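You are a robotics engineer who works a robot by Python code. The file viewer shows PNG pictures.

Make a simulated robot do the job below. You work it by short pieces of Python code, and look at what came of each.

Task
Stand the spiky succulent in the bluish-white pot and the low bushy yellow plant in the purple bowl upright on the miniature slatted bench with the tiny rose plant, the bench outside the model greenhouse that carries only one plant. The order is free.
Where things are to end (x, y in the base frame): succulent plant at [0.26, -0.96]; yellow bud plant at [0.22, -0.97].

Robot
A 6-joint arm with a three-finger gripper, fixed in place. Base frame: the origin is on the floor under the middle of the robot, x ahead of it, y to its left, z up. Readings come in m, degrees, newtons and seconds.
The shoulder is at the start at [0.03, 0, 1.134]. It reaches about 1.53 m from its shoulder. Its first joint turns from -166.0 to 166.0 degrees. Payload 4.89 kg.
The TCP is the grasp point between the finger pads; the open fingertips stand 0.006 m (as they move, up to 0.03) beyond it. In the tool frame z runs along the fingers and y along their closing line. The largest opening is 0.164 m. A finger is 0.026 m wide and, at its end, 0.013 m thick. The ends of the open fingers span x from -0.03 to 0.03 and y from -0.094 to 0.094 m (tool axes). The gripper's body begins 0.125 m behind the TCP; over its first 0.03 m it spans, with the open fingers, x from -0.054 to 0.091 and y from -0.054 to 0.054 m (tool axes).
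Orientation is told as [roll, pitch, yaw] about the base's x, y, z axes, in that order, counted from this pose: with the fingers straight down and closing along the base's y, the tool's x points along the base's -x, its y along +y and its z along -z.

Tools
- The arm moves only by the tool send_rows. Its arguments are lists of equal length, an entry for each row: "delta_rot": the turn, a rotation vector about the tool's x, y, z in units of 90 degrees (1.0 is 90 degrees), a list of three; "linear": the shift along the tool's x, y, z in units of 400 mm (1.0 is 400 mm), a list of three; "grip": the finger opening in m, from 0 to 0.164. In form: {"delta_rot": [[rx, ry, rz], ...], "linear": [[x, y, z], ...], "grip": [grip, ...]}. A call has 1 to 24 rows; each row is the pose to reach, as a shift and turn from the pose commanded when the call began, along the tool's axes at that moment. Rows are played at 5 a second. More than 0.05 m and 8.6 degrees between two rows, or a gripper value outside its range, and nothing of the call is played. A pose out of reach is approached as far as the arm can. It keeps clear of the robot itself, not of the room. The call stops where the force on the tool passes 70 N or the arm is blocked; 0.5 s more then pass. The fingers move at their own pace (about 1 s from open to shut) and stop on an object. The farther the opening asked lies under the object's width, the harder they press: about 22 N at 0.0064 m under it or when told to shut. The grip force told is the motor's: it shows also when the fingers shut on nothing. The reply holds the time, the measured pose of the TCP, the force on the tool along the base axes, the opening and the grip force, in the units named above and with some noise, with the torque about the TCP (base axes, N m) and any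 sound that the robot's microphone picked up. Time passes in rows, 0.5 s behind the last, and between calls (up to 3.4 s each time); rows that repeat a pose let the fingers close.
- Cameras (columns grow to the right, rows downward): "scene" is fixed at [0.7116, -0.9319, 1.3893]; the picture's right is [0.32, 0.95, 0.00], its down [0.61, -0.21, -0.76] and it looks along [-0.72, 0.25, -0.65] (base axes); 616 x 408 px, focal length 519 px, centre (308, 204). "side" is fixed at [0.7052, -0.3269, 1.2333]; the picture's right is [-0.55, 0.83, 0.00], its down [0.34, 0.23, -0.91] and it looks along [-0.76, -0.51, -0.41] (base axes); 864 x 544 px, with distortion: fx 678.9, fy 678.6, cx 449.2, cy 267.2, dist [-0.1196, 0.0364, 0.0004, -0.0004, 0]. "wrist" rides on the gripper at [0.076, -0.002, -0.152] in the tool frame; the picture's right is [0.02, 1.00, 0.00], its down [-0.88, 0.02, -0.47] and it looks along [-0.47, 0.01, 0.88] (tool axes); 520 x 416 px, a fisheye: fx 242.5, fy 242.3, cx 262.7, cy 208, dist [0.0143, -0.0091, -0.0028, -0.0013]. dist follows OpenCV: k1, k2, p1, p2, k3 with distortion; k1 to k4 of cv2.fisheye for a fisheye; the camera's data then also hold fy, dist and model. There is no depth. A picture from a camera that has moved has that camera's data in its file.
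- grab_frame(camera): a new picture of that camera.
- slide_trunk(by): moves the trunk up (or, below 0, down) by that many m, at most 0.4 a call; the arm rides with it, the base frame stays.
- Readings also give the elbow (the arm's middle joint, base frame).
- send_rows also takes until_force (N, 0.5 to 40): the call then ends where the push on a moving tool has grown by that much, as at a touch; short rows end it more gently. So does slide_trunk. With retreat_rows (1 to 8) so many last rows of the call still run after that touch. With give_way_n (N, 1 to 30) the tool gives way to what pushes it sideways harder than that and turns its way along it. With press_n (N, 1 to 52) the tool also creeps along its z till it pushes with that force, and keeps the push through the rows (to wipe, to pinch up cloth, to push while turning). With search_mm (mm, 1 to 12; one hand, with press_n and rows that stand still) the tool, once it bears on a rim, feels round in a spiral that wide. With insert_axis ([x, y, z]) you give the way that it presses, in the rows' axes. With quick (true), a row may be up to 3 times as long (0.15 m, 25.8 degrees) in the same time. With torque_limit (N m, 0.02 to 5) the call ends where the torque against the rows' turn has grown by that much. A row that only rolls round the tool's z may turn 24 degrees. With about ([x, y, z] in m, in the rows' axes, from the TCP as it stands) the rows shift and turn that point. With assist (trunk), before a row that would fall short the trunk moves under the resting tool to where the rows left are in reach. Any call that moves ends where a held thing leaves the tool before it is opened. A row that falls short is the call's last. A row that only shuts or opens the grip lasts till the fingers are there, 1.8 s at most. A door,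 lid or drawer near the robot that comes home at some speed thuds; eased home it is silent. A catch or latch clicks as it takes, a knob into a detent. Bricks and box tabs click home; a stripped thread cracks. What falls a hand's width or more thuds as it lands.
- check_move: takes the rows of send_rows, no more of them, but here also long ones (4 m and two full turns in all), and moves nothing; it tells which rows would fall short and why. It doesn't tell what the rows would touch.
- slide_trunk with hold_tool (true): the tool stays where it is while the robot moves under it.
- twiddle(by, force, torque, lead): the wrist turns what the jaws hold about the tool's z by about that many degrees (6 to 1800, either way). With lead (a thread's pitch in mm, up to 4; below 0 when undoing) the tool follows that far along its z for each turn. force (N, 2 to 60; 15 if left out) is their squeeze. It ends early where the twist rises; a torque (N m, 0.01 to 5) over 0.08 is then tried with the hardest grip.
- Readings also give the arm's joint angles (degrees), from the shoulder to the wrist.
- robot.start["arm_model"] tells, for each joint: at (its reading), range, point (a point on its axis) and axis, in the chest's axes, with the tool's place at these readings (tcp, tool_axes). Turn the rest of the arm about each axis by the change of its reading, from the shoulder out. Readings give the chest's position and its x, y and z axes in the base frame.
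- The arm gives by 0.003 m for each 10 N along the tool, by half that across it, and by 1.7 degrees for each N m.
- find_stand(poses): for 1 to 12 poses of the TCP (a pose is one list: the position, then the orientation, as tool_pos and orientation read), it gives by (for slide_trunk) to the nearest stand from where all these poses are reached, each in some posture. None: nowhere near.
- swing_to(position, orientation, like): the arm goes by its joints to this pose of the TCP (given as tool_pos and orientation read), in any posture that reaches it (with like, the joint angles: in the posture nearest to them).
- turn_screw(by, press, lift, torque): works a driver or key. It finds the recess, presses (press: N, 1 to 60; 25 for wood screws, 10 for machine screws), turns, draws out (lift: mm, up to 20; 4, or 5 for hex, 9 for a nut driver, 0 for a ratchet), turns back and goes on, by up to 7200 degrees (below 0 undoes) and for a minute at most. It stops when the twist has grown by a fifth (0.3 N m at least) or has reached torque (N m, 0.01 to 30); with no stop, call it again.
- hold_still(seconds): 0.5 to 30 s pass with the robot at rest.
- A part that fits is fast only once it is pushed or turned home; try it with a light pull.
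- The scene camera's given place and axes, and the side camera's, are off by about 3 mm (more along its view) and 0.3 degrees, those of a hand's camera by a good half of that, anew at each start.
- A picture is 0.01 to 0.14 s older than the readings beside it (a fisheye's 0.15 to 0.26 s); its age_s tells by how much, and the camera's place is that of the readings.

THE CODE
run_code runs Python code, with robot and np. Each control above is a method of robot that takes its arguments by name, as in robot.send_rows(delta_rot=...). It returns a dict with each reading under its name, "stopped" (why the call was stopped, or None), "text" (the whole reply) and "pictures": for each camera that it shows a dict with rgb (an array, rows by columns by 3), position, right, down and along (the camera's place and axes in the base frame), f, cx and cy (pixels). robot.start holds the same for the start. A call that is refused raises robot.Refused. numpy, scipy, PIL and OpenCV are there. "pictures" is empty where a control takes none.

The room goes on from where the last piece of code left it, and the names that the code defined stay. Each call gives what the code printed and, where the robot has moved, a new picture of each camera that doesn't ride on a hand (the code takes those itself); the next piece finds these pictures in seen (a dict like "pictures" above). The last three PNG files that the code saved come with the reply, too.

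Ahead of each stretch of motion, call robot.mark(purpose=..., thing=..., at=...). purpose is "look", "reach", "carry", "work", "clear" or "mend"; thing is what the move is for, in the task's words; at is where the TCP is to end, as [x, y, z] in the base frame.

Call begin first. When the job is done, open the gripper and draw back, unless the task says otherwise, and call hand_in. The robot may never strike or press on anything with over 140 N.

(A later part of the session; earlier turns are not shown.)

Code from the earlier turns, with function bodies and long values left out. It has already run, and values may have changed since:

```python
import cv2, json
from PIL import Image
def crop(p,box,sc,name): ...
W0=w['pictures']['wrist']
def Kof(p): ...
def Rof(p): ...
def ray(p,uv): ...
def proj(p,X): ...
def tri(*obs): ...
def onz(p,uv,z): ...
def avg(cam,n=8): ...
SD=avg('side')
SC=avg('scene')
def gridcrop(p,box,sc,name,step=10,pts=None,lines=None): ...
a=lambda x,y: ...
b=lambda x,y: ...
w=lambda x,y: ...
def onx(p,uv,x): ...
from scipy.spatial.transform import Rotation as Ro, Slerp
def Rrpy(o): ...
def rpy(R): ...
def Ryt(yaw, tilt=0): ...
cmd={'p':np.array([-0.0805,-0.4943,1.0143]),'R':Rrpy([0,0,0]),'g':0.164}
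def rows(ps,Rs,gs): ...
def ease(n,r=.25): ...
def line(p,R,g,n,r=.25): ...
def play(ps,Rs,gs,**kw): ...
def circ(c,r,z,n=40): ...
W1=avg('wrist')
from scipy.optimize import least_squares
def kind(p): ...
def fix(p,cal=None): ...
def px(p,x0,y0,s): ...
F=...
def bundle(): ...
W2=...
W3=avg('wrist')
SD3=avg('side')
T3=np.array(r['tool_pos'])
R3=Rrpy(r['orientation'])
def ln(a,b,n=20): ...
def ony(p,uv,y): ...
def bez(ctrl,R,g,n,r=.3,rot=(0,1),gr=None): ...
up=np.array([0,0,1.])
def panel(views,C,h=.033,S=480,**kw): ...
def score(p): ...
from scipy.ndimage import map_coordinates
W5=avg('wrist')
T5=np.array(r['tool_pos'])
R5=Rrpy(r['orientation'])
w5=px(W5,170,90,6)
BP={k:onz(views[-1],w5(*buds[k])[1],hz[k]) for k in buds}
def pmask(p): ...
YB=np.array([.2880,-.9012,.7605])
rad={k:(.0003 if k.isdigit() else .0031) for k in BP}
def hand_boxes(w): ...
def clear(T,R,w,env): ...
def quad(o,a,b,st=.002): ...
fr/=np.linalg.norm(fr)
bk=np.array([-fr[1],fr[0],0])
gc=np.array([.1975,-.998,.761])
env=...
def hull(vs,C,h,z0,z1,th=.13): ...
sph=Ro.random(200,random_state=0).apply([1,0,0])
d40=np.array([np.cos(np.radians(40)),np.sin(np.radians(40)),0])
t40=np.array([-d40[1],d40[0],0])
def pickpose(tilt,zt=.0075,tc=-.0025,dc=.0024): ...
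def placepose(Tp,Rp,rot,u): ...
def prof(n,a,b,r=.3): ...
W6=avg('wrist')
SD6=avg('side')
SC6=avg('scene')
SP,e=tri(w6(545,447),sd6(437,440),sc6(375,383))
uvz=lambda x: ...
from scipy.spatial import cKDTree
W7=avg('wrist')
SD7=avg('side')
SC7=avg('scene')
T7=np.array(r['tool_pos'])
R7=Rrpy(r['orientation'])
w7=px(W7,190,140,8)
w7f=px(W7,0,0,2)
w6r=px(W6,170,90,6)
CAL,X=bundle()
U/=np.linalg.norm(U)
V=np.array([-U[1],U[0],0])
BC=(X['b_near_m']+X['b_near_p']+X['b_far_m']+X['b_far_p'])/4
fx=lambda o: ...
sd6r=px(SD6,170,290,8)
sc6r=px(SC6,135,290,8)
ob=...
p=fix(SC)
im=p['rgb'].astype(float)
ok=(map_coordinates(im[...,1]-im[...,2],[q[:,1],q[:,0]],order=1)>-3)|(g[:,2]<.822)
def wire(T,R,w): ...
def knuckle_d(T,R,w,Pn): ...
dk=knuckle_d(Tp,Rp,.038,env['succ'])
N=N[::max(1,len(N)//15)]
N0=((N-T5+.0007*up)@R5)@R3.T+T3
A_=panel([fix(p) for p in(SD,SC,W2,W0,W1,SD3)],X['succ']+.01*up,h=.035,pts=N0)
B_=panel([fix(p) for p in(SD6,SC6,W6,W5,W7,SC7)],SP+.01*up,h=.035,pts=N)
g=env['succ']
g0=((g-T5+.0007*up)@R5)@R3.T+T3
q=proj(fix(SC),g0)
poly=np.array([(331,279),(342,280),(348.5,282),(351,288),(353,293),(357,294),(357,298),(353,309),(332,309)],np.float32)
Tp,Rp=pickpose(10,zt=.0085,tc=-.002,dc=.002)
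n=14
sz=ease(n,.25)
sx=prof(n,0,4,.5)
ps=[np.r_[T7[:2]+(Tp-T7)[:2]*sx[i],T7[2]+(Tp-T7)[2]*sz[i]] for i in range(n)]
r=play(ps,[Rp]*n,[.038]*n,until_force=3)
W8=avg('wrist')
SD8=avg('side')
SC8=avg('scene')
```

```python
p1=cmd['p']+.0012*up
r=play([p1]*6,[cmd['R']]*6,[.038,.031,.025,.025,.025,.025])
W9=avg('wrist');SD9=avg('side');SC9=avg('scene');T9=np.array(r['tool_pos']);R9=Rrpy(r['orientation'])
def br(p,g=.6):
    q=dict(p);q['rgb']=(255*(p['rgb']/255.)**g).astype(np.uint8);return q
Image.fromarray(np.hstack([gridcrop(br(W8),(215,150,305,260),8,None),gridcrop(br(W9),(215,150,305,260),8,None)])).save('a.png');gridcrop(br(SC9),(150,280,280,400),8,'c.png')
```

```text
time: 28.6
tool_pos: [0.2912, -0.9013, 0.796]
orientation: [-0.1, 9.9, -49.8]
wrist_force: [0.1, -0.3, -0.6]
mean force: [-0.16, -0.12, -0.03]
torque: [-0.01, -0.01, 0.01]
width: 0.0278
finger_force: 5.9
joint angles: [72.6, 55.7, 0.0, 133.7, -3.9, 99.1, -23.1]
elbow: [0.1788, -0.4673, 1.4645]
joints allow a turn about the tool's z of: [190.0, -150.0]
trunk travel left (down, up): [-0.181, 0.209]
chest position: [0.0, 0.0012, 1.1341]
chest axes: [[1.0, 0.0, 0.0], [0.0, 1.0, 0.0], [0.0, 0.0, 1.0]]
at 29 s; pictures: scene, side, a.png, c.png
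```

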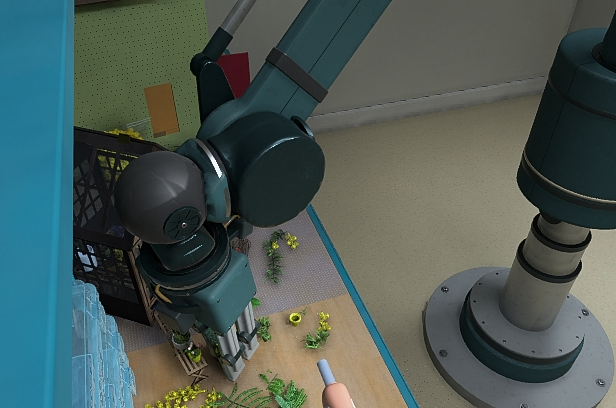

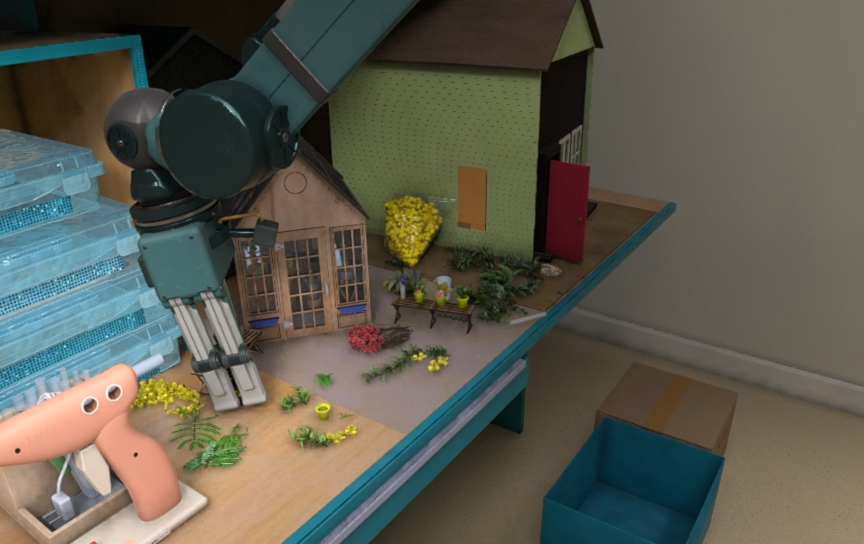

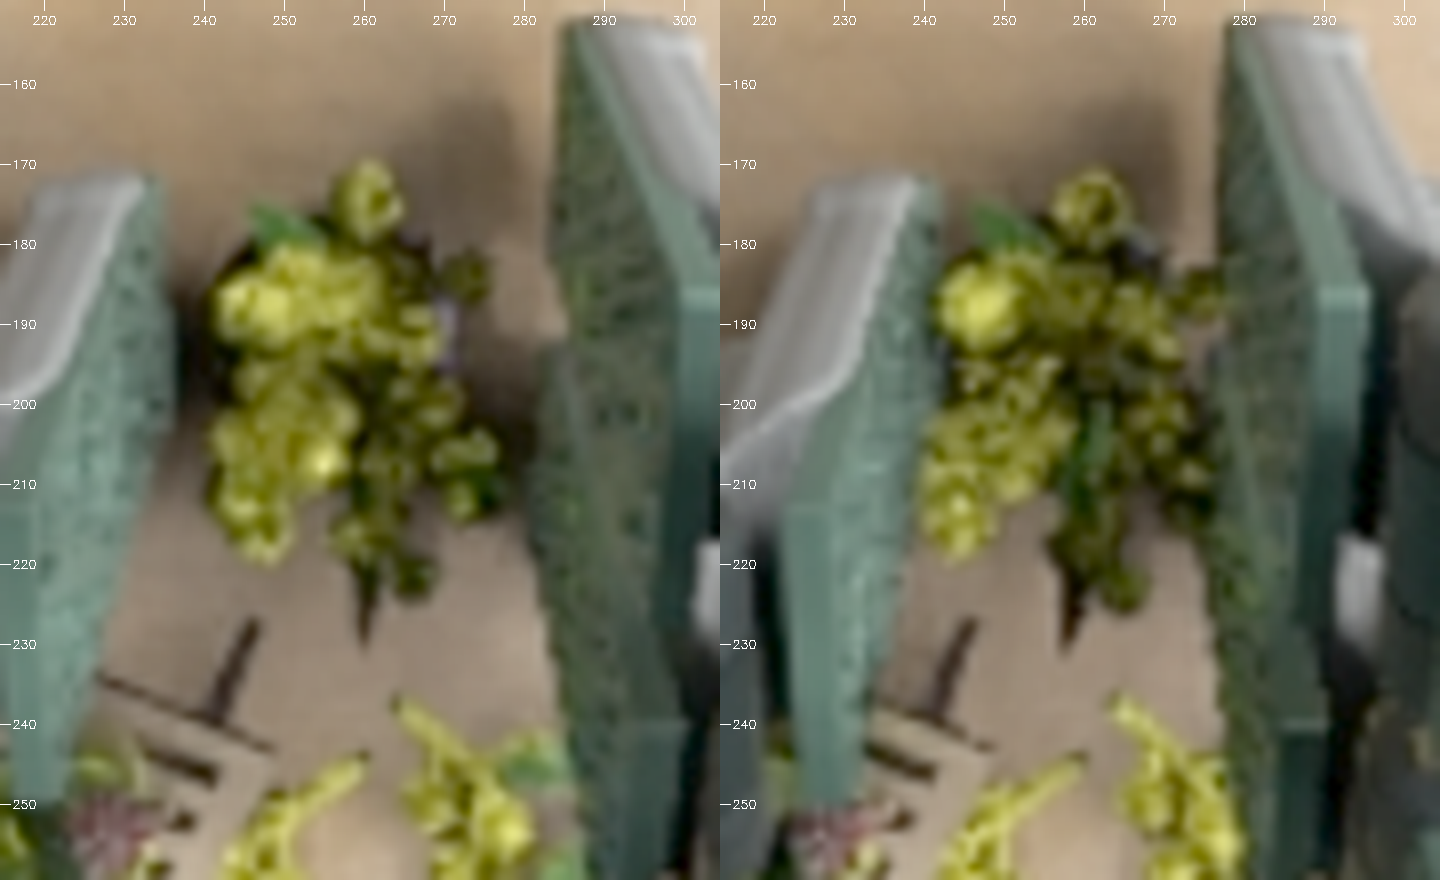

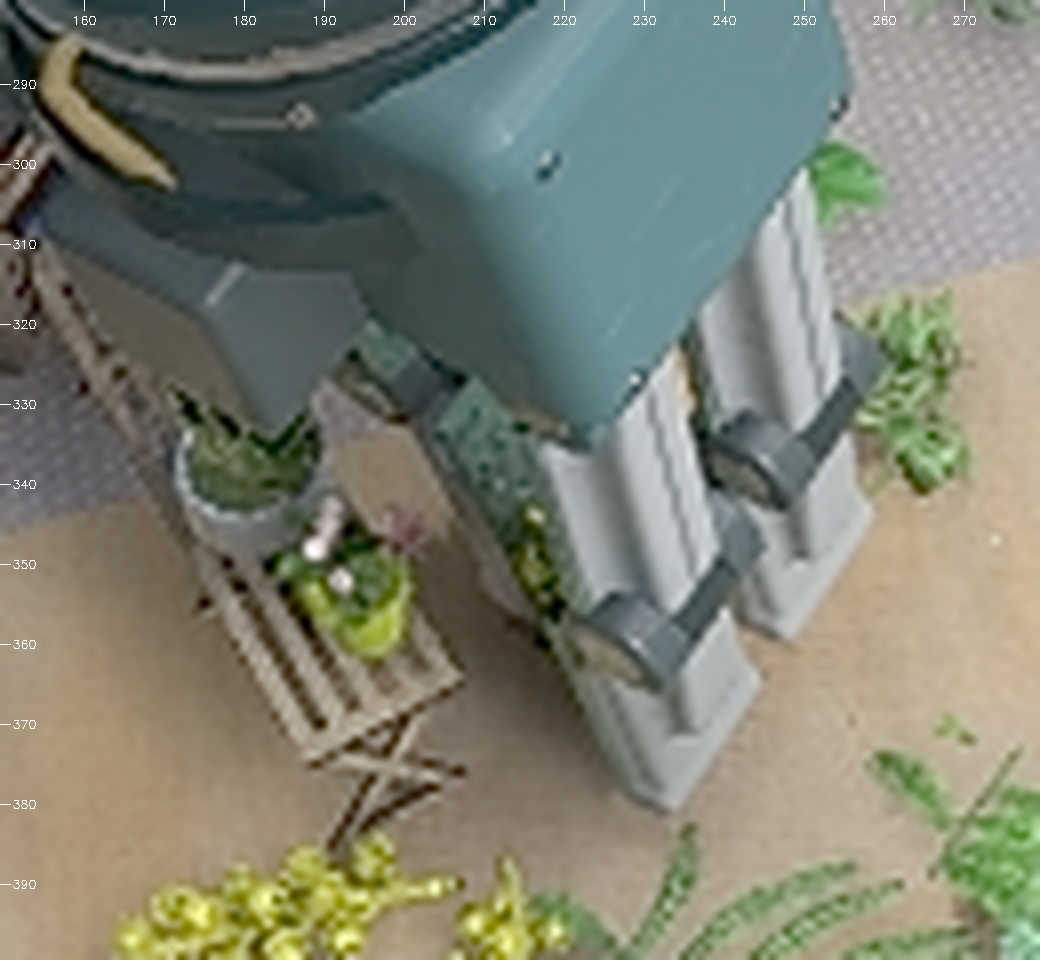

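```python
w8=px(fix(W8),215,150,8);w9=px(fix(W9),215,150,8)
cor={'D':((368,200),(371,207)),'3':((250,203),(255,200)),'C':((467,277),(483,292)),'E':((265,302),(260,305)),'K':((262,540),(240,535)),'B':((413,578),(402,588)),'1':((363,650),(343,655)),'A':((472,492),(472,502)),'N':((355,530),(352,537))}
P8=np.array([onz(*w8(*cor[k][0]),BP[k][2]) for k in cor]);print('model shift',(P8-np.array([BP[k] for k in cor])).mean(0))
# bowl centre from its outline in the fixed and hand views
def bowlfit():
    vs=[fix(p) for p in(SD6,SC6,W1,W3)];pts=[]
    for p in vs:
        c=proj(p,YB+.003*up)[0];a=proj(p,YB+.02*up)[0]-c;a/=-np.linalg.norm(a);im=p['rgb'].astype(float);lum=im[...,1];E_=[]
        for th in np.radians(np.arange(-75,76,10)):
            d=np.array([a[0]*np.cos(th)-a[1]*np.sin(th),a[0]*np.sin(th)+a[1]*np.cos(th)]);s=np.arange(4,14,.1);q=c+np.outer(s,d)
            v=map_coordinates(lum,[q[:,1],q[:,0]],order=1);b=map_coordinates(im[...,2]-im[...,1],[q[:,1],q[:,0]],order=1)
            if b.max()<8: continue
            from scipy.ndimage import gaussian_filter1d
            k=b.argmax();gr=gaussian_filter1d(v,5,order=1);E_.append(q[k+gr[k:].argmax()])
        pts.append(np.array(E_))
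    def res(v):
        o=[]
        for p,E_ in zip(vs,pts):
            h=cv2.convexHull(proj(p,np.vstack([circ(v,v[3],v[2],90),circ(v,v[4],v[2]+.011,90)])).astype(np.float32))
            o+=[cv2.pointPolygonTest(h,(float(x),float(y)),True) for x,y in E_]
        return np.r_[o,(v[2]-.7605)/.0005,(v[4]-.0117)/.001]
    s=least_squares(res,np.r_[YB,.0108,.0117],diff_step=None,x_scale=.001,loss='soft_l1',f_scale=.5,jac=lambda v:np.array([(res(v+e*1e-4)-res(v-e*1e-4))/2e-4 for e in np.eye(5)]).T);print([len(e) for e in pts],s.x,np.sqrt(np.mean(s.fun**2)));return s.x
bf=bowlfit();sh=(P8-np.array([BP[k] for k in cor])).mean(0);YB8=bf[:3]+sh;piv=YB8+.028*up
def res(v):
    Q=Ro.from_rotvec(v[3:]).apply(P8-piv)+piv+v[:3]
    return np.r_[(proj(fix(W9),Q)-np.array([w9(*cor[k][1])[1] for k in cor])).ravel()/.4,v[2]/.001]
s=least_squares(res,np.zeros(6),x_scale=.001);v=s.x;Rg=Ro.from_rotvec(v[3:]).as_matrix()
ax=Rg@up;print('shift',v[:3],'lean along d,t (deg)',np.degrees(ax@d40),np.degrees(ax@t40),'yaw',np.degrees(v[5]),'rms',np.sqrt(np.mean(s.fun**2)))
mv=lambda Q:(Q-piv)@Rg.T+piv+v[:3]
base_t=R9.T@(mv(YB8)-T9);axis_t=R9.T@ax;YPt=(mv(env['yellow']+sh)-T9)@R9;print(base_t,axis_t)
def place2(yaw,u,frac=1.,vv=0.):
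    R=Ryt(yaw,-10);a=R@axis_t;rv=np.cross(a,up);R=Ro.from_rotvec(rv*frac).as_matrix()@R
    return BC+u*U+vv*V-R@base_t,R
for yaw in(32,38,44,50):
    for u in(-.035,-.038):
        Tq,Rq=place2(yaw,u);Pq=YPt@Rq.T+Tq
        print(yaw,u,rpy(Rq).round(1),clear(Tq,Rq,.04,{k:env[k] for k in('roof','wall','succ','bench','boxes')}),'p-s xy %.1f'%(1e3*cKDTree(env['succ'][:,:2]).query(Pq[:,:2])[0].min()))
```

```text
model shift [ 0.0011 -0.0001  0.    ]
[16, 5, 14, 16] [ 0.2876 -0.9021  0.7607  0.0114  0.0117] 0.34155784741491413
shift [ 0.0002 -0.0002 -0.0001] lean along d,t (deg) -5.7034345198727285 -0.04200496854436176 yaw -2.6676094711974963 rms 0.9302764666144513
[-0.0053  0.0004  0.0348] [ 0.1707 -0.1013 -0.9801]
32 -0.035 [-5.9  9.8 31. ] {'roof': (-2.4, 'cam'), 'wall': (6.9, 'dbl_tip'), 'succ': (16.4, 'sgl_tip'), 'bench': (5.8, 'dbl_tip'), 'boxes': (28.1, 'sgl_kn')} p-s xy 1.2
32 -0.038 [-5.9  9.8 31. ] {'roof': (-3.4, 'cam'), 'wall': (5.6, 'dbl_tip'), 'succ': (17.8, 'sgl_tip'), 'bench': (5.8, 'dbl_tip'), 'boxes': (28.9, 'sgl_kn')} p-s xy 1.6
38 -0.035 [-5.9  9.8 37. ] {'roof': (0.2, 'cam'), 'wall': (5.4, 'dbl_tip'), 'succ': (14.2, 'sgl_tip'), 'bench': (5.2, 'dbl_tip'), 'boxes': (28.5, 'sgl_kn')} p-s xy 3.3
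38 -0.038 [-5.9  9.8 37. ] {'roof': (-0.8, 'cam'), 'wall': (4.4, 'dbl_tip'), 'succ': (15.6, 'sgl_tip'), 'bench': (5.2, 'dbl_tip'), 'boxes': (29.6, 'sgl_kn')} p-s xy 4.0
44 -0.035 [-5.9  9.8 43. ] {'roof': (1.1, 'body'), 'wall': (3.9, 'dbl_tip'), 'succ': (12.0, 'sgl_tip'), 'bench': (5.0, 'dbl_tip'), 'boxes': (28.2, 'sgl_kn')} p-s xy 4.8
44 -0.038 [-5.9  9.8 43. ] {'roof': (-1.2, 'body'), 'wall': (3.3, 'dbl_tip'), 'succ': (13.4, 'sgl_tip'), 'bench': (4.9, 'dbl_tip'), 'boxes': (29.5, 'sgl_kn')} p-s xy 6.5
50 -0.035 [-5.9  9.8 49. ] {'roof': (-1.2, 'body'), 'wall': (3.2, 'dbl_tip'), 'succ': (9.8, 'sgl_tip'), 'bench': (4.3, 'dbl_tip'), 'boxes': (27.6, 'sgl_kn')} p-s xy 5.7
50 -0.038 [-5.9  9.8 49. ] {'roof': (-3.3, 'body'), 'wall': (0.8, 'dbl_tip'), 'succ': (11.2, 'sgl_tip'), 'bench': (4.3, 'dbl_tip'), 'boxes': (28.9, 'sgl_kn')} p-s xy 8.1
at 29 s; pictures: none, as the robot has not moved
```

```python
fW7=fix(W7)
ev=X['eave'];apx=X['apex']
L=[ln(ev+.002*up,apx+.005*up),ln(ev+.002*up,ev+.002*up+.12*bk),ln(apx+.005*up,apx+.005*up+.12*bk),ln(gc,gc+.165*up),ln(gc,gc+.17*fr),ln(gc+.036*up+.006*fr-.007*bk,gc+.036*up+.046*fr-.007*bk)]
gridcrop(br(fW7,.7),(0,110,220,290),5,'a.png',lines=L);gridcrop(br(fix(SD),.7),(205,110,345,360),4,'b.png',lines=L);gridcrop(br(fix(SC),.7),(70,120,220,345),5,'c.png',lines=L)
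```

```text
at 29 s; pictures: a.png, b.png, c.png
```

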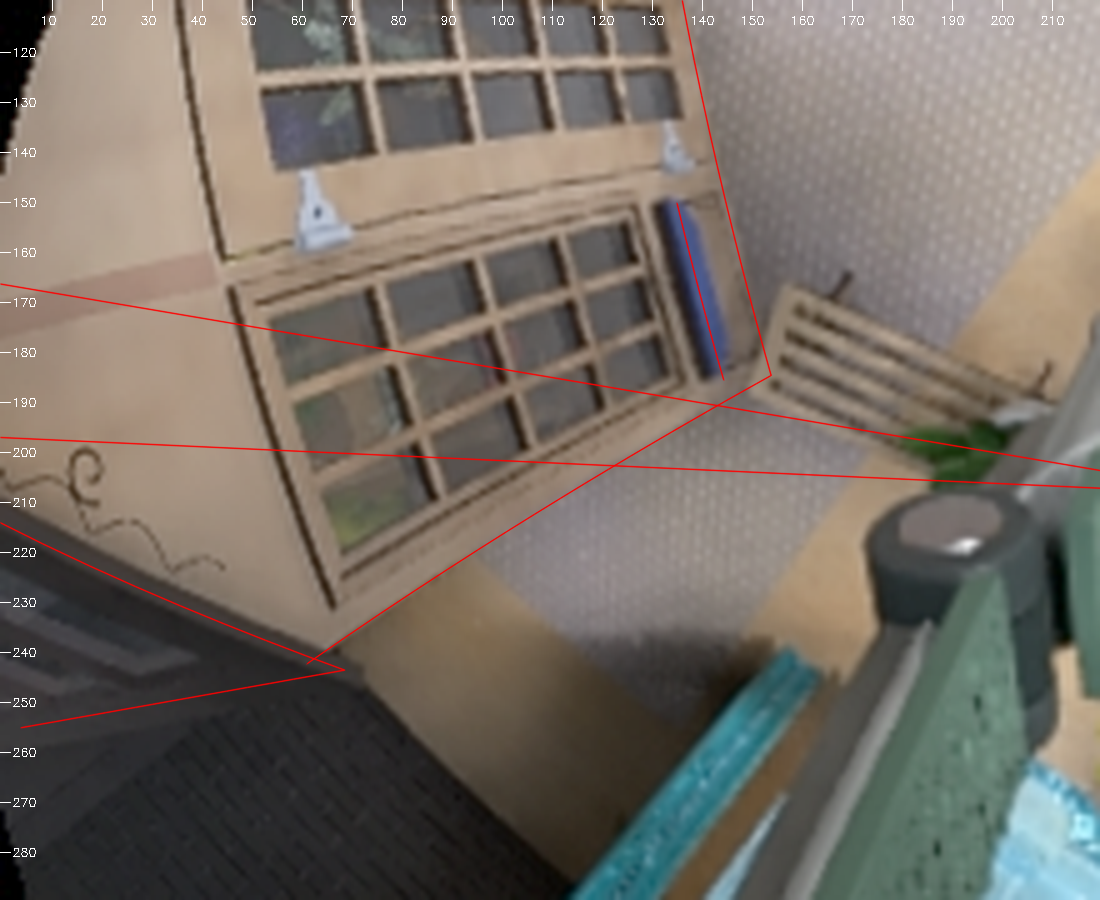

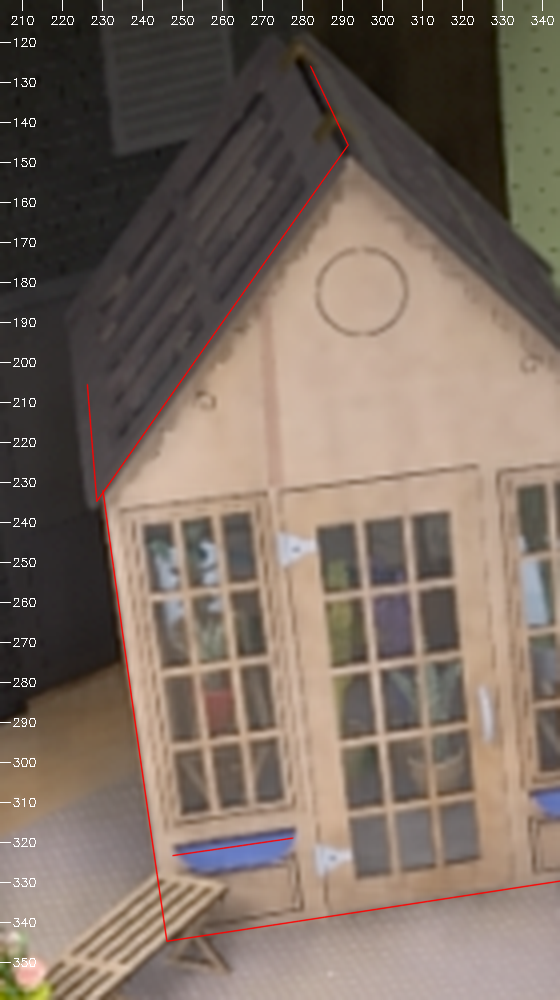

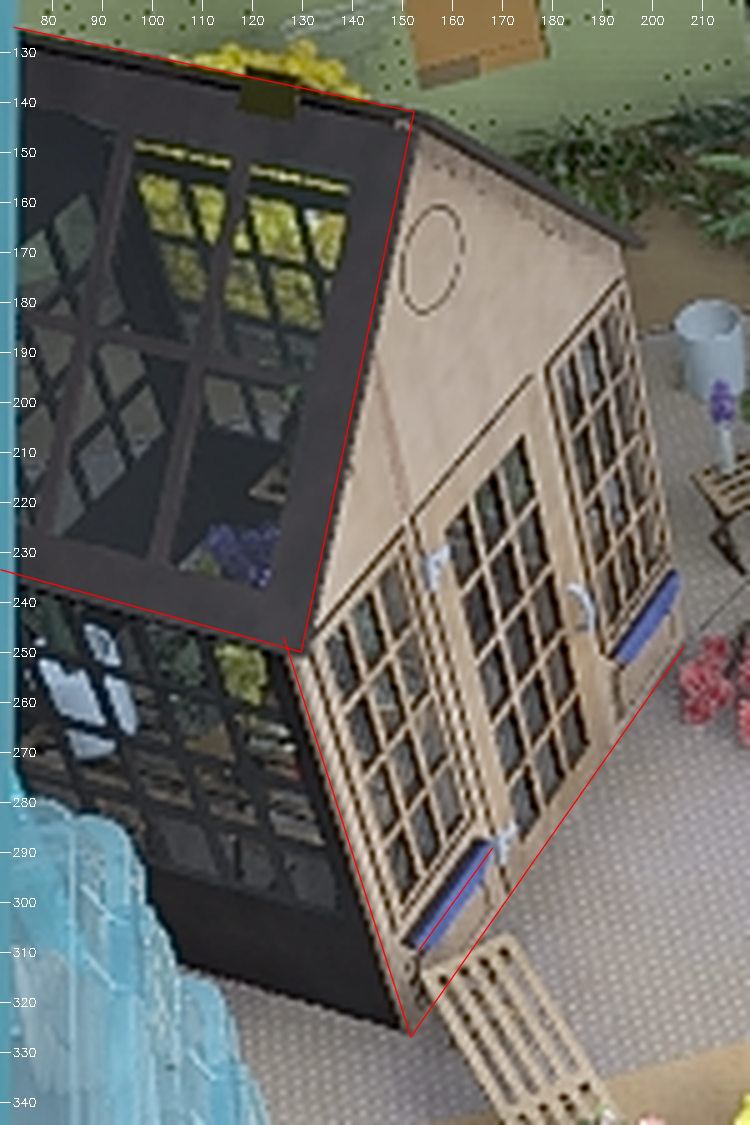

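```python
_hb=hand_boxes if '_hb' not in globals() else _hb
def hand_boxes(w):
    B=[b for b in _hb(w) if b[0]!='body'];I=np.eye(3)
    return B+[('body',[0,0,-.17],[.040,.054,.045],I),('rear',[-.03,0,-.165],[.026,.035,.03],I),('band',[.02,0,-.172],[.028,.036,.008],I),('arm',[.06,-.002,-.167],[.025,.006,.012],I),('coup',[0,0,-.22],[.047,.047,.025],I)]
for frac in(0,.25,.5):
  for yaw in(32,38,44):
    for u in(-.034,-.0365):
        Tq,Rq=place2(yaw,u,frac);Pq=YPt@Rq.T+Tq
        Tf,Rf=place2(yaw,u,1);Pf=YPt@Rf.T+Tf;kd=cKDTree(env['succ'][:,:2])
        print(frac,yaw,u,clear(Tq,Rq,.04,{k:env[k] for k in('roof','wall','succ','bench','boxes')}),'p-s %.1f %.1f'%(1e3*kd.query(Pq[:,:2])[0].min(),1e3*kd.query(Pf[:,:2])[0].min()))
print(BC-.034*U,BC-.0365*U)
gridcrop(br(fix(SD9)),(90,150,320,430),4,'a.png',20,lines=wire(T9,R9,.028))
```

```text
0 32 -0.034 {'roof': (11.4, 'cam'), 'wall': (8.9, 'dbl_tip'), 'succ': (16.7, 'dbl_tip'), 'bench': (5.8, 'sgl_tip'), 'boxes': (13.6, 'body')} p-s 0.0 1.3
0 32 -0.0365 {'roof': (10.2, 'cam'), 'wall': (7.9, 'dbl_tip'), 'succ': (17.9, 'dbl_tip'), 'bench': (5.8, 'sgl_tip'), 'boxes': (14.3, 'body')} p-s 0.0 0.9
0 38 -0.034 {'roof': (15.8, 'cam'), 'wall': (7.6, 'dbl_tip'), 'succ': (14.7, 'sgl_tip'), 'bench': (4.7, 'sgl_tip'), 'boxes': (13.8, 'body')} p-s 1.0 2.5
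0 38 -0.0365 {'roof': (14.7, 'cam'), 'wall': (7.0, 'dbl_tip'), 'succ': (16.5, 'sgl_tip'), 'bench': (4.7, 'sgl_tip'), 'boxes': (14.8, 'body')} p-s 0.4 3.3
0 44 -0.034 {'roof': (16.0, 'body'), 'wall': (6.3, 'dbl_tip'), 'succ': (12.5, 'sgl_tip'), 'bench': (3.9, 'sgl_tip'), 'boxes': (13.3, 'body')} p-s 2.1 3.9
0 44 -0.0365 {'roof': (13.8, 'body'), 'wall': (4.4, 'dbl_tip'), 'succ': (14.0, 'sgl_tip'), 'bench': (3.9, 'sgl_tip'), 'boxes': (14.5, 'body')} p-s 2.8 5.8
0.25 32 -0.034 {'roof': (7.6, 'cam'), 'wall': (8.5, 'dbl_tip'), 'succ': (16.9, 'sgl_tip'), 'bench': (6.1, 'sgl_tip'), 'boxes': (17.8, 'body')} p-s 0.0 1.3
0.25 32 -0.0365 {'roof': (6.5, 'cam'), 'wall': (7.5, 'dbl_tip'), 'succ': (18.3, 'dbl_tip'), 'bench': (6.1, 'sgl_tip'), 'boxes': (18.4, 'body')} p-s 0.2 0.9
0.25 38 -0.034 {'roof': (11.9, 'cam'), 'wall': (7.1, 'dbl_tip'), 'succ': (14.8, 'sgl_tip'), 'bench': (5.1, 'sgl_tip'), 'boxes': (18.0, 'body')} p-s 1.4 2.5
0.25 38 -0.0365 {'roof': (10.8, 'cam'), 'wall': (6.7, 'dbl_tip'), 'succ': (16.1, 'sgl_tip'), 'bench': (5.1, 'sgl_tip'), 'boxes': (18.9, 'body')} p-s 1.1 3.3
0.25 44 -0.034 {'roof': (15.8, 'body'), 'wall': (6.4, 'dbl_tip'), 'succ': (12.6, 'sgl_tip'), 'bench': (4.4, 'sgl_tip'), 'boxes': (17.5, 'body')} p-s 2.5 3.9
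0.25 44 -0.0365 {'roof': (13.6, 'body'), 'wall': (4.4, 'dbl_tip'), 'succ': (13.7, 'sgl_tip'), 'bench': (4.4, 'sgl_tip'), 'boxes': (18.6, 'body')} p-s 3.5 5.8
0.5 32 -0.034 {'roof': (3.8, 'cam'), 'wall': (8.2, 'dbl_tip'), 'succ': (16.9, 'sgl_tip'), 'bench': (6.4, 'sgl_tip'), 'boxes': (21.9, 'body')} p-s 0.3 1.3
0.5 32 -0.0365 {'roof': (2.7, 'cam'), 'wall': (7.1, 'dbl_tip'), 'succ': (18.0, 'sgl_tip'), 'bench': (6.4, 'sgl_tip'), 'boxes': (22.6, 'body')} p-s 0.0 0.9
0.5 38 -0.034 {'roof': (8.0, 'cam'), 'wall': (6.6, 'dbl_tip'), 'succ': (14.6, 'sgl_tip'), 'bench': (5.5, 'sgl_tip'), 'boxes': (22.1, 'body')} p-s 1.9 2.5
0.5 38 -0.0365 {'roof': (6.8, 'cam'), 'wall': (6.2, 'dbl_tip'), 'succ': (15.7, 'sgl_tip'), 'bench': (5.5, 'sgl_tip'), 'boxes': (23.1, 'body')} p-s 1.8 3.3
0.5 44 -0.034 {'roof': (12.5, 'cam'), 'wall': (5.8, 'dbl_tip'), 'succ': (12.3, 'sgl_tip'), 'bench': (4.8, 'sgl_tip'), 'boxes': (21.7, 'body')} p-s 3.0 3.9
0.5 44 -0.0365 {'roof': (11.3, 'cam'), 'wall': (4.4, 'dbl_tip'), 'succ': (13.3, 'sgl_tip'), 'bench': (4.8, 'sgl_tip'), 'boxes': (22.8, 'body')} p-s 4.3 5.8
[ 0.2222 -0.9702  0.7929] [ 0.2198 -0.9709  0.7929]
at 29 s; pictures: a.png
```

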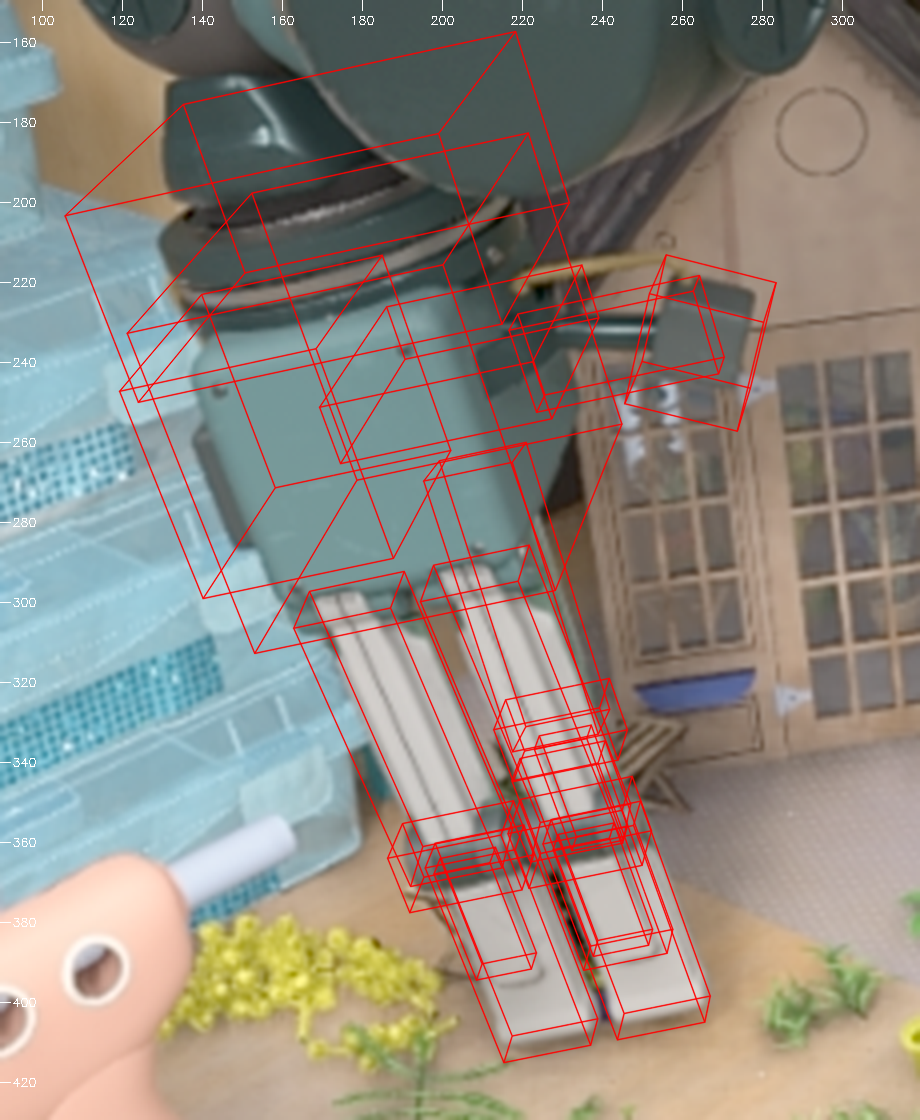

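```python
Tq,Rq=place2(44,-.035,.5);print(Tq,rpy(Rq))
hov=Tq+.028*up
cmd['p']=T9.copy()
n=24;p0=cmd['p'].copy();su=prof(n,0,10,.45);sx=prof(n,8,21,.45);sr=prof(n,6,21,.25);sdn=prof(n,17,24,.5);ztop=.897
rv=Ro.from_matrix(cmd['R'].T@Rq).as_rotvec()
ps=[np.r_[p0[:2]+(hov-p0)[:2]*sx[i],p0[2]+(ztop-p0[2])*su[i]+(hov[2]-ztop)*sdn[i]] for i in range(n)]
Rs=[cmd['R']@Ro.from_rotvec(rv*k).as_matrix() for k in sr]
print('max step',np.degrees(np.linalg.norm(rv))*np.diff(sr).max())
e2={k:env[k] for k in('roof','wall','succ','rose')};e2['boxes']=np.vstack([env['boxes'],quad([.31,-1.045,.97],[.2,0,0],[0,0,.09],.004)])
YPt2=np.vstack([YPt,(mv(circ(YB8,.0115,.7607))-T9)@R9]);kd=cKDTree(np.vstack([env['succ'],env['rose']]))
for i in range(n): print(i,ps[i],{k:v[0] for k,v in clear(ps[i],Rs[i],.028,e2).items()},round(1e3*kd.query(YPt2@Rs[i].T+ps[i])[0].min(),1))
print(robot.check_move(**rows(ps,Rs,[.025]*n))['text'])
```

```text
[ 0.2209 -0.969   0.8281] [-2.9449  9.9272 43.4904]
max step 8.346234820388883
0 [ 0.2912 -0.9013  0.798 ] {'roof': 72.2, 'wall': 79.9, 'succ': 9.5, 'rose': 6.9, 'boxes': 34.1} 19.2
1 [ 0.2912 -0.9013  0.8041] {'roof': 72.3, 'wall': 80.0, 'succ': 12.8, 'rose': 8.0, 'boxes': 34.9} 17.1
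2 [ 0.2912 -0.9013  0.8142] {'roof': 73.5, 'wall': 80.9, 'succ': 16.1, 'rose': 9.7, 'boxes': 36.3} 15.6
3 [ 0.2912 -0.9013  0.8283] {'roof': 76.1, 'wall': 84.2, 'succ': 20.3, 'rose': 12.2, 'boxes': 38.2} 12.6
4 [ 0.2912 -0.9013  0.8465] {'roof': 79.4, 'wall': 89.0, 'succ': 23.2, 'rose': 15.3, 'boxes': 40.6} 19.0
5 [ 0.2912 -0.9013  0.8647] {'roof': 83.1, 'wall': 90.6, 'succ': 27.7, 'rose': 21.2, 'boxes': 43.6} 21.1
6 [ 0.2912 -0.9013  0.8788] {'roof': 84.7, 'wall': 92.2, 'succ': 34.8, 'rose': 30.5, 'boxes': 49.1} 29.4
7 [ 0.2912 -0.9013  0.8889] {'roof': 86.0, 'wall': 93.7, 'succ': 39.4, 'rose': 36.5, 'boxes': 55.3} 37.2
8 [ 0.2904 -0.9021  0.895 ] {'roof': 84.9, 'wall': 92.4, 'succ': 42.3, 'rose': 39.9, 'boxes': 57.4} 41.7
9 [ 0.2878 -0.9045  0.897 ] {'roof': 80.9, 'wall': 88.4, 'succ': 41.7, 'rose': 40.1, 'boxes': 59.4} 41.8
10 [ 0.2836 -0.9086  0.897 ] {'roof': 75.5, 'wall': 83.0, 'succ': 39.0, 'rose': 39.0, 'boxes': 61.5} 39.9
11 [ 0.2778 -0.9142  0.897 ] {'roof': 69.1, 'wall': 76.7, 'succ': 35.8, 'rose': 38.9, 'boxes': 62.4} 37.9
12 [ 0.2702 -0.9215  0.897 ] {'roof': 61.8, 'wall': 69.3, 'succ': 33.0, 'rose': 39.9, 'boxes': 58.0} 34.6
13 [ 0.2609 -0.9304  0.897 ] {'roof': 53.7, 'wall': 61.0, 'succ': 31.6, 'rose': 42.3, 'boxes': 52.8} 29.6
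14 [ 0.2511 -0.9399  0.897 ] {'roof': 46.6, 'wall': 49.4, 'succ': 31.5, 'rose': 43.1, 'boxes': 44.6} 27.8
15 [ 0.2419 -0.9488  0.897 ] {'roof': 40.8, 'wall': 40.1, 'succ': 33.3, 'rose': 46.3, 'boxes': 38.1} 29.0
16 [ 0.2343 -0.9561  0.897 ] {'roof': 34.8, 'wall': 30.4, 'succ': 36.4, 'rose': 51.7, 'boxes': 34.1} 32.0
17 [ 0.2284 -0.9617  0.8954] {'roof': 24.8, 'wall': 18.9, 'succ': 37.8, 'rose': 56.7, 'boxes': 32.0} 34.2
18 [ 0.2242 -0.9658  0.8905] {'roof': 19.2, 'wall': 10.9, 'succ': 35.9, 'rose': 59.3, 'boxes': 31.1} 32.5
19 [ 0.2217 -0.9682  0.8823] {'roof': 19.2, 'wall': 6.3, 'succ': 31.2, 'rose': 59.4, 'boxes': 30.6} 26.5
20 [ 0.2209 -0.969   0.8708] {'roof': 19.1, 'wall': 4.9, 'succ': 22.6, 'rose': 56.4, 'boxes': 30.5} 16.9
21 [ 0.2209 -0.969   0.8627] {'roof': 18.3, 'wall': 4.9, 'succ': 17.5, 'rose': 54.0, 'boxes': 30.5} 10.9
22 [ 0.2209 -0.969   0.8578] {'roof': 17.8, 'wall': 5.0, 'succ': 15.0, 'rose': 53.0, 'boxes': 28.8} 9.1
23 [ 0.2209 -0.969   0.8561] {'roof': 17.6, 'wall': 4.9, 'succ': 14.4, 'rose': 52.8, 'boxes': 27.8} 9.0
every row is in reach
at 29 s; pictures: scene, side
```

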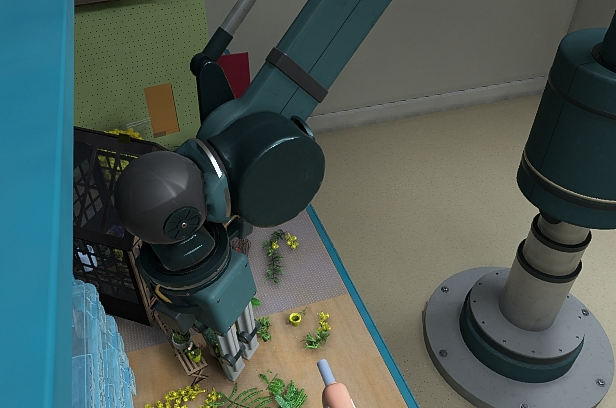

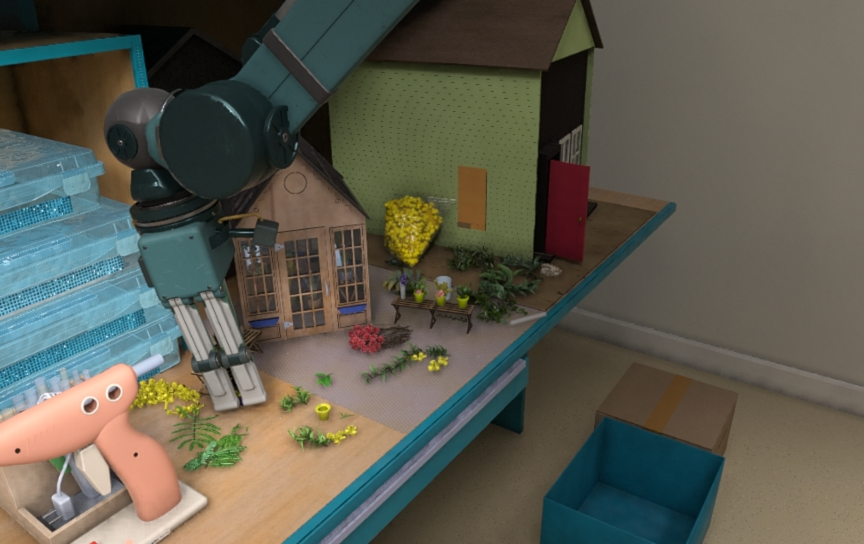

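```python
hov=Tq+.034*up-.003*bk;ztop=.89
sx=prof(n,8,23,.45)
ps=[np.r_[p0[:2]+(hov-p0)[:2]*sx[i],p0[2]+(ztop-p0[2])*su[i]+(hov[2]-ztop)*sdn[i]] for i in range(n)]
print(min(kd.query(YPt2@Rs[i].T+ps[i])[0].min() for i in range(n)),[min(v[0] for v in clear(ps[i],Rs[i],.028,e2).values()) for i in range(n)])
robot.mark(purpose='carry',thing='low bushy yellow plant in the purple bowl',at=Tq.tolist())
r=play(ps,Rs,[.025]*n);print(hov)
WA=avg('wrist');SDA=avg('side');SCA=avg('scene');TA=np.array(r['tool_pos']);RA=Rrpy(r['orientation'])
bowl_t=[(mv(circ(YB8,.0114,.7607))-T9)@R9,(mv(circ(YB8,.0117,.7717))-T9)@R9]
bench=[X[k] for k in('b_near_m','b_near_p','b_far_p','b_far_m','b_near_m')]
L=[b@RA.T+TA for b in bowl_t]
Image.fromarray(np.hstack([gridcrop(br(WA),(205,130,315,270),7,None),gridcrop(br(fix(WA)),(205,130,315,270),7,None,lines=L+[ln(bench[i],bench[i+1]) for i in range(4)])])).save('a.png')
Image.fromarray(np.hstack([gridcrop(br(SDA),(200,270,290,375),8,None),gridcrop(br(fix(SDA)),(200,270,290,375),8,None,lines=L)])).save('b.png');gridcrop(br(fix(SCA)),(110,250,230,385),8,'c.png',lines=L)
```

```text
0.008426543001821564 [6.9, 7.9, 9.5, 11.8, 14.7, 18.7, 26.7, 31.7, 34.3, 33.9, 32.4, 31.6, 29.4, 26.8, 25.4, 24.6, 25.0, 26.0, 22.7, 15.7, 11.2, 8.7, 7.8, 7.9]
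time: 33.8
tool_pos: [0.2238, -0.9685, 0.8651]
orientation: [-3.2, 10.2, 43.8]
wrist_force: [0.0, 0.2, 0.1]
torque: [0.0, -0.02, -0.01]
width: 0.0278
finger_force: 6.0
joint angles: [76.6, 48.4, 0.0, 132.7, -7.2, 82.1, -120.1]
elbow: [0.1323, -0.4324, 1.5264]
joints allow a turn about the tool's z of: [290.0, -50.0]
trunk travel left (down, up): [-0.181, 0.209]
chest position: [0.0, 0.0012, 1.1341]
chest axes: [[1.0, 0.0, 0.0], [0.0, 1.0, 0.0], [0.0, 0.0, 1.0]]
[ 0.2227 -0.9666  0.8621]
at 34 s; pictures: scene, side, a.png, b.png, c.png
```

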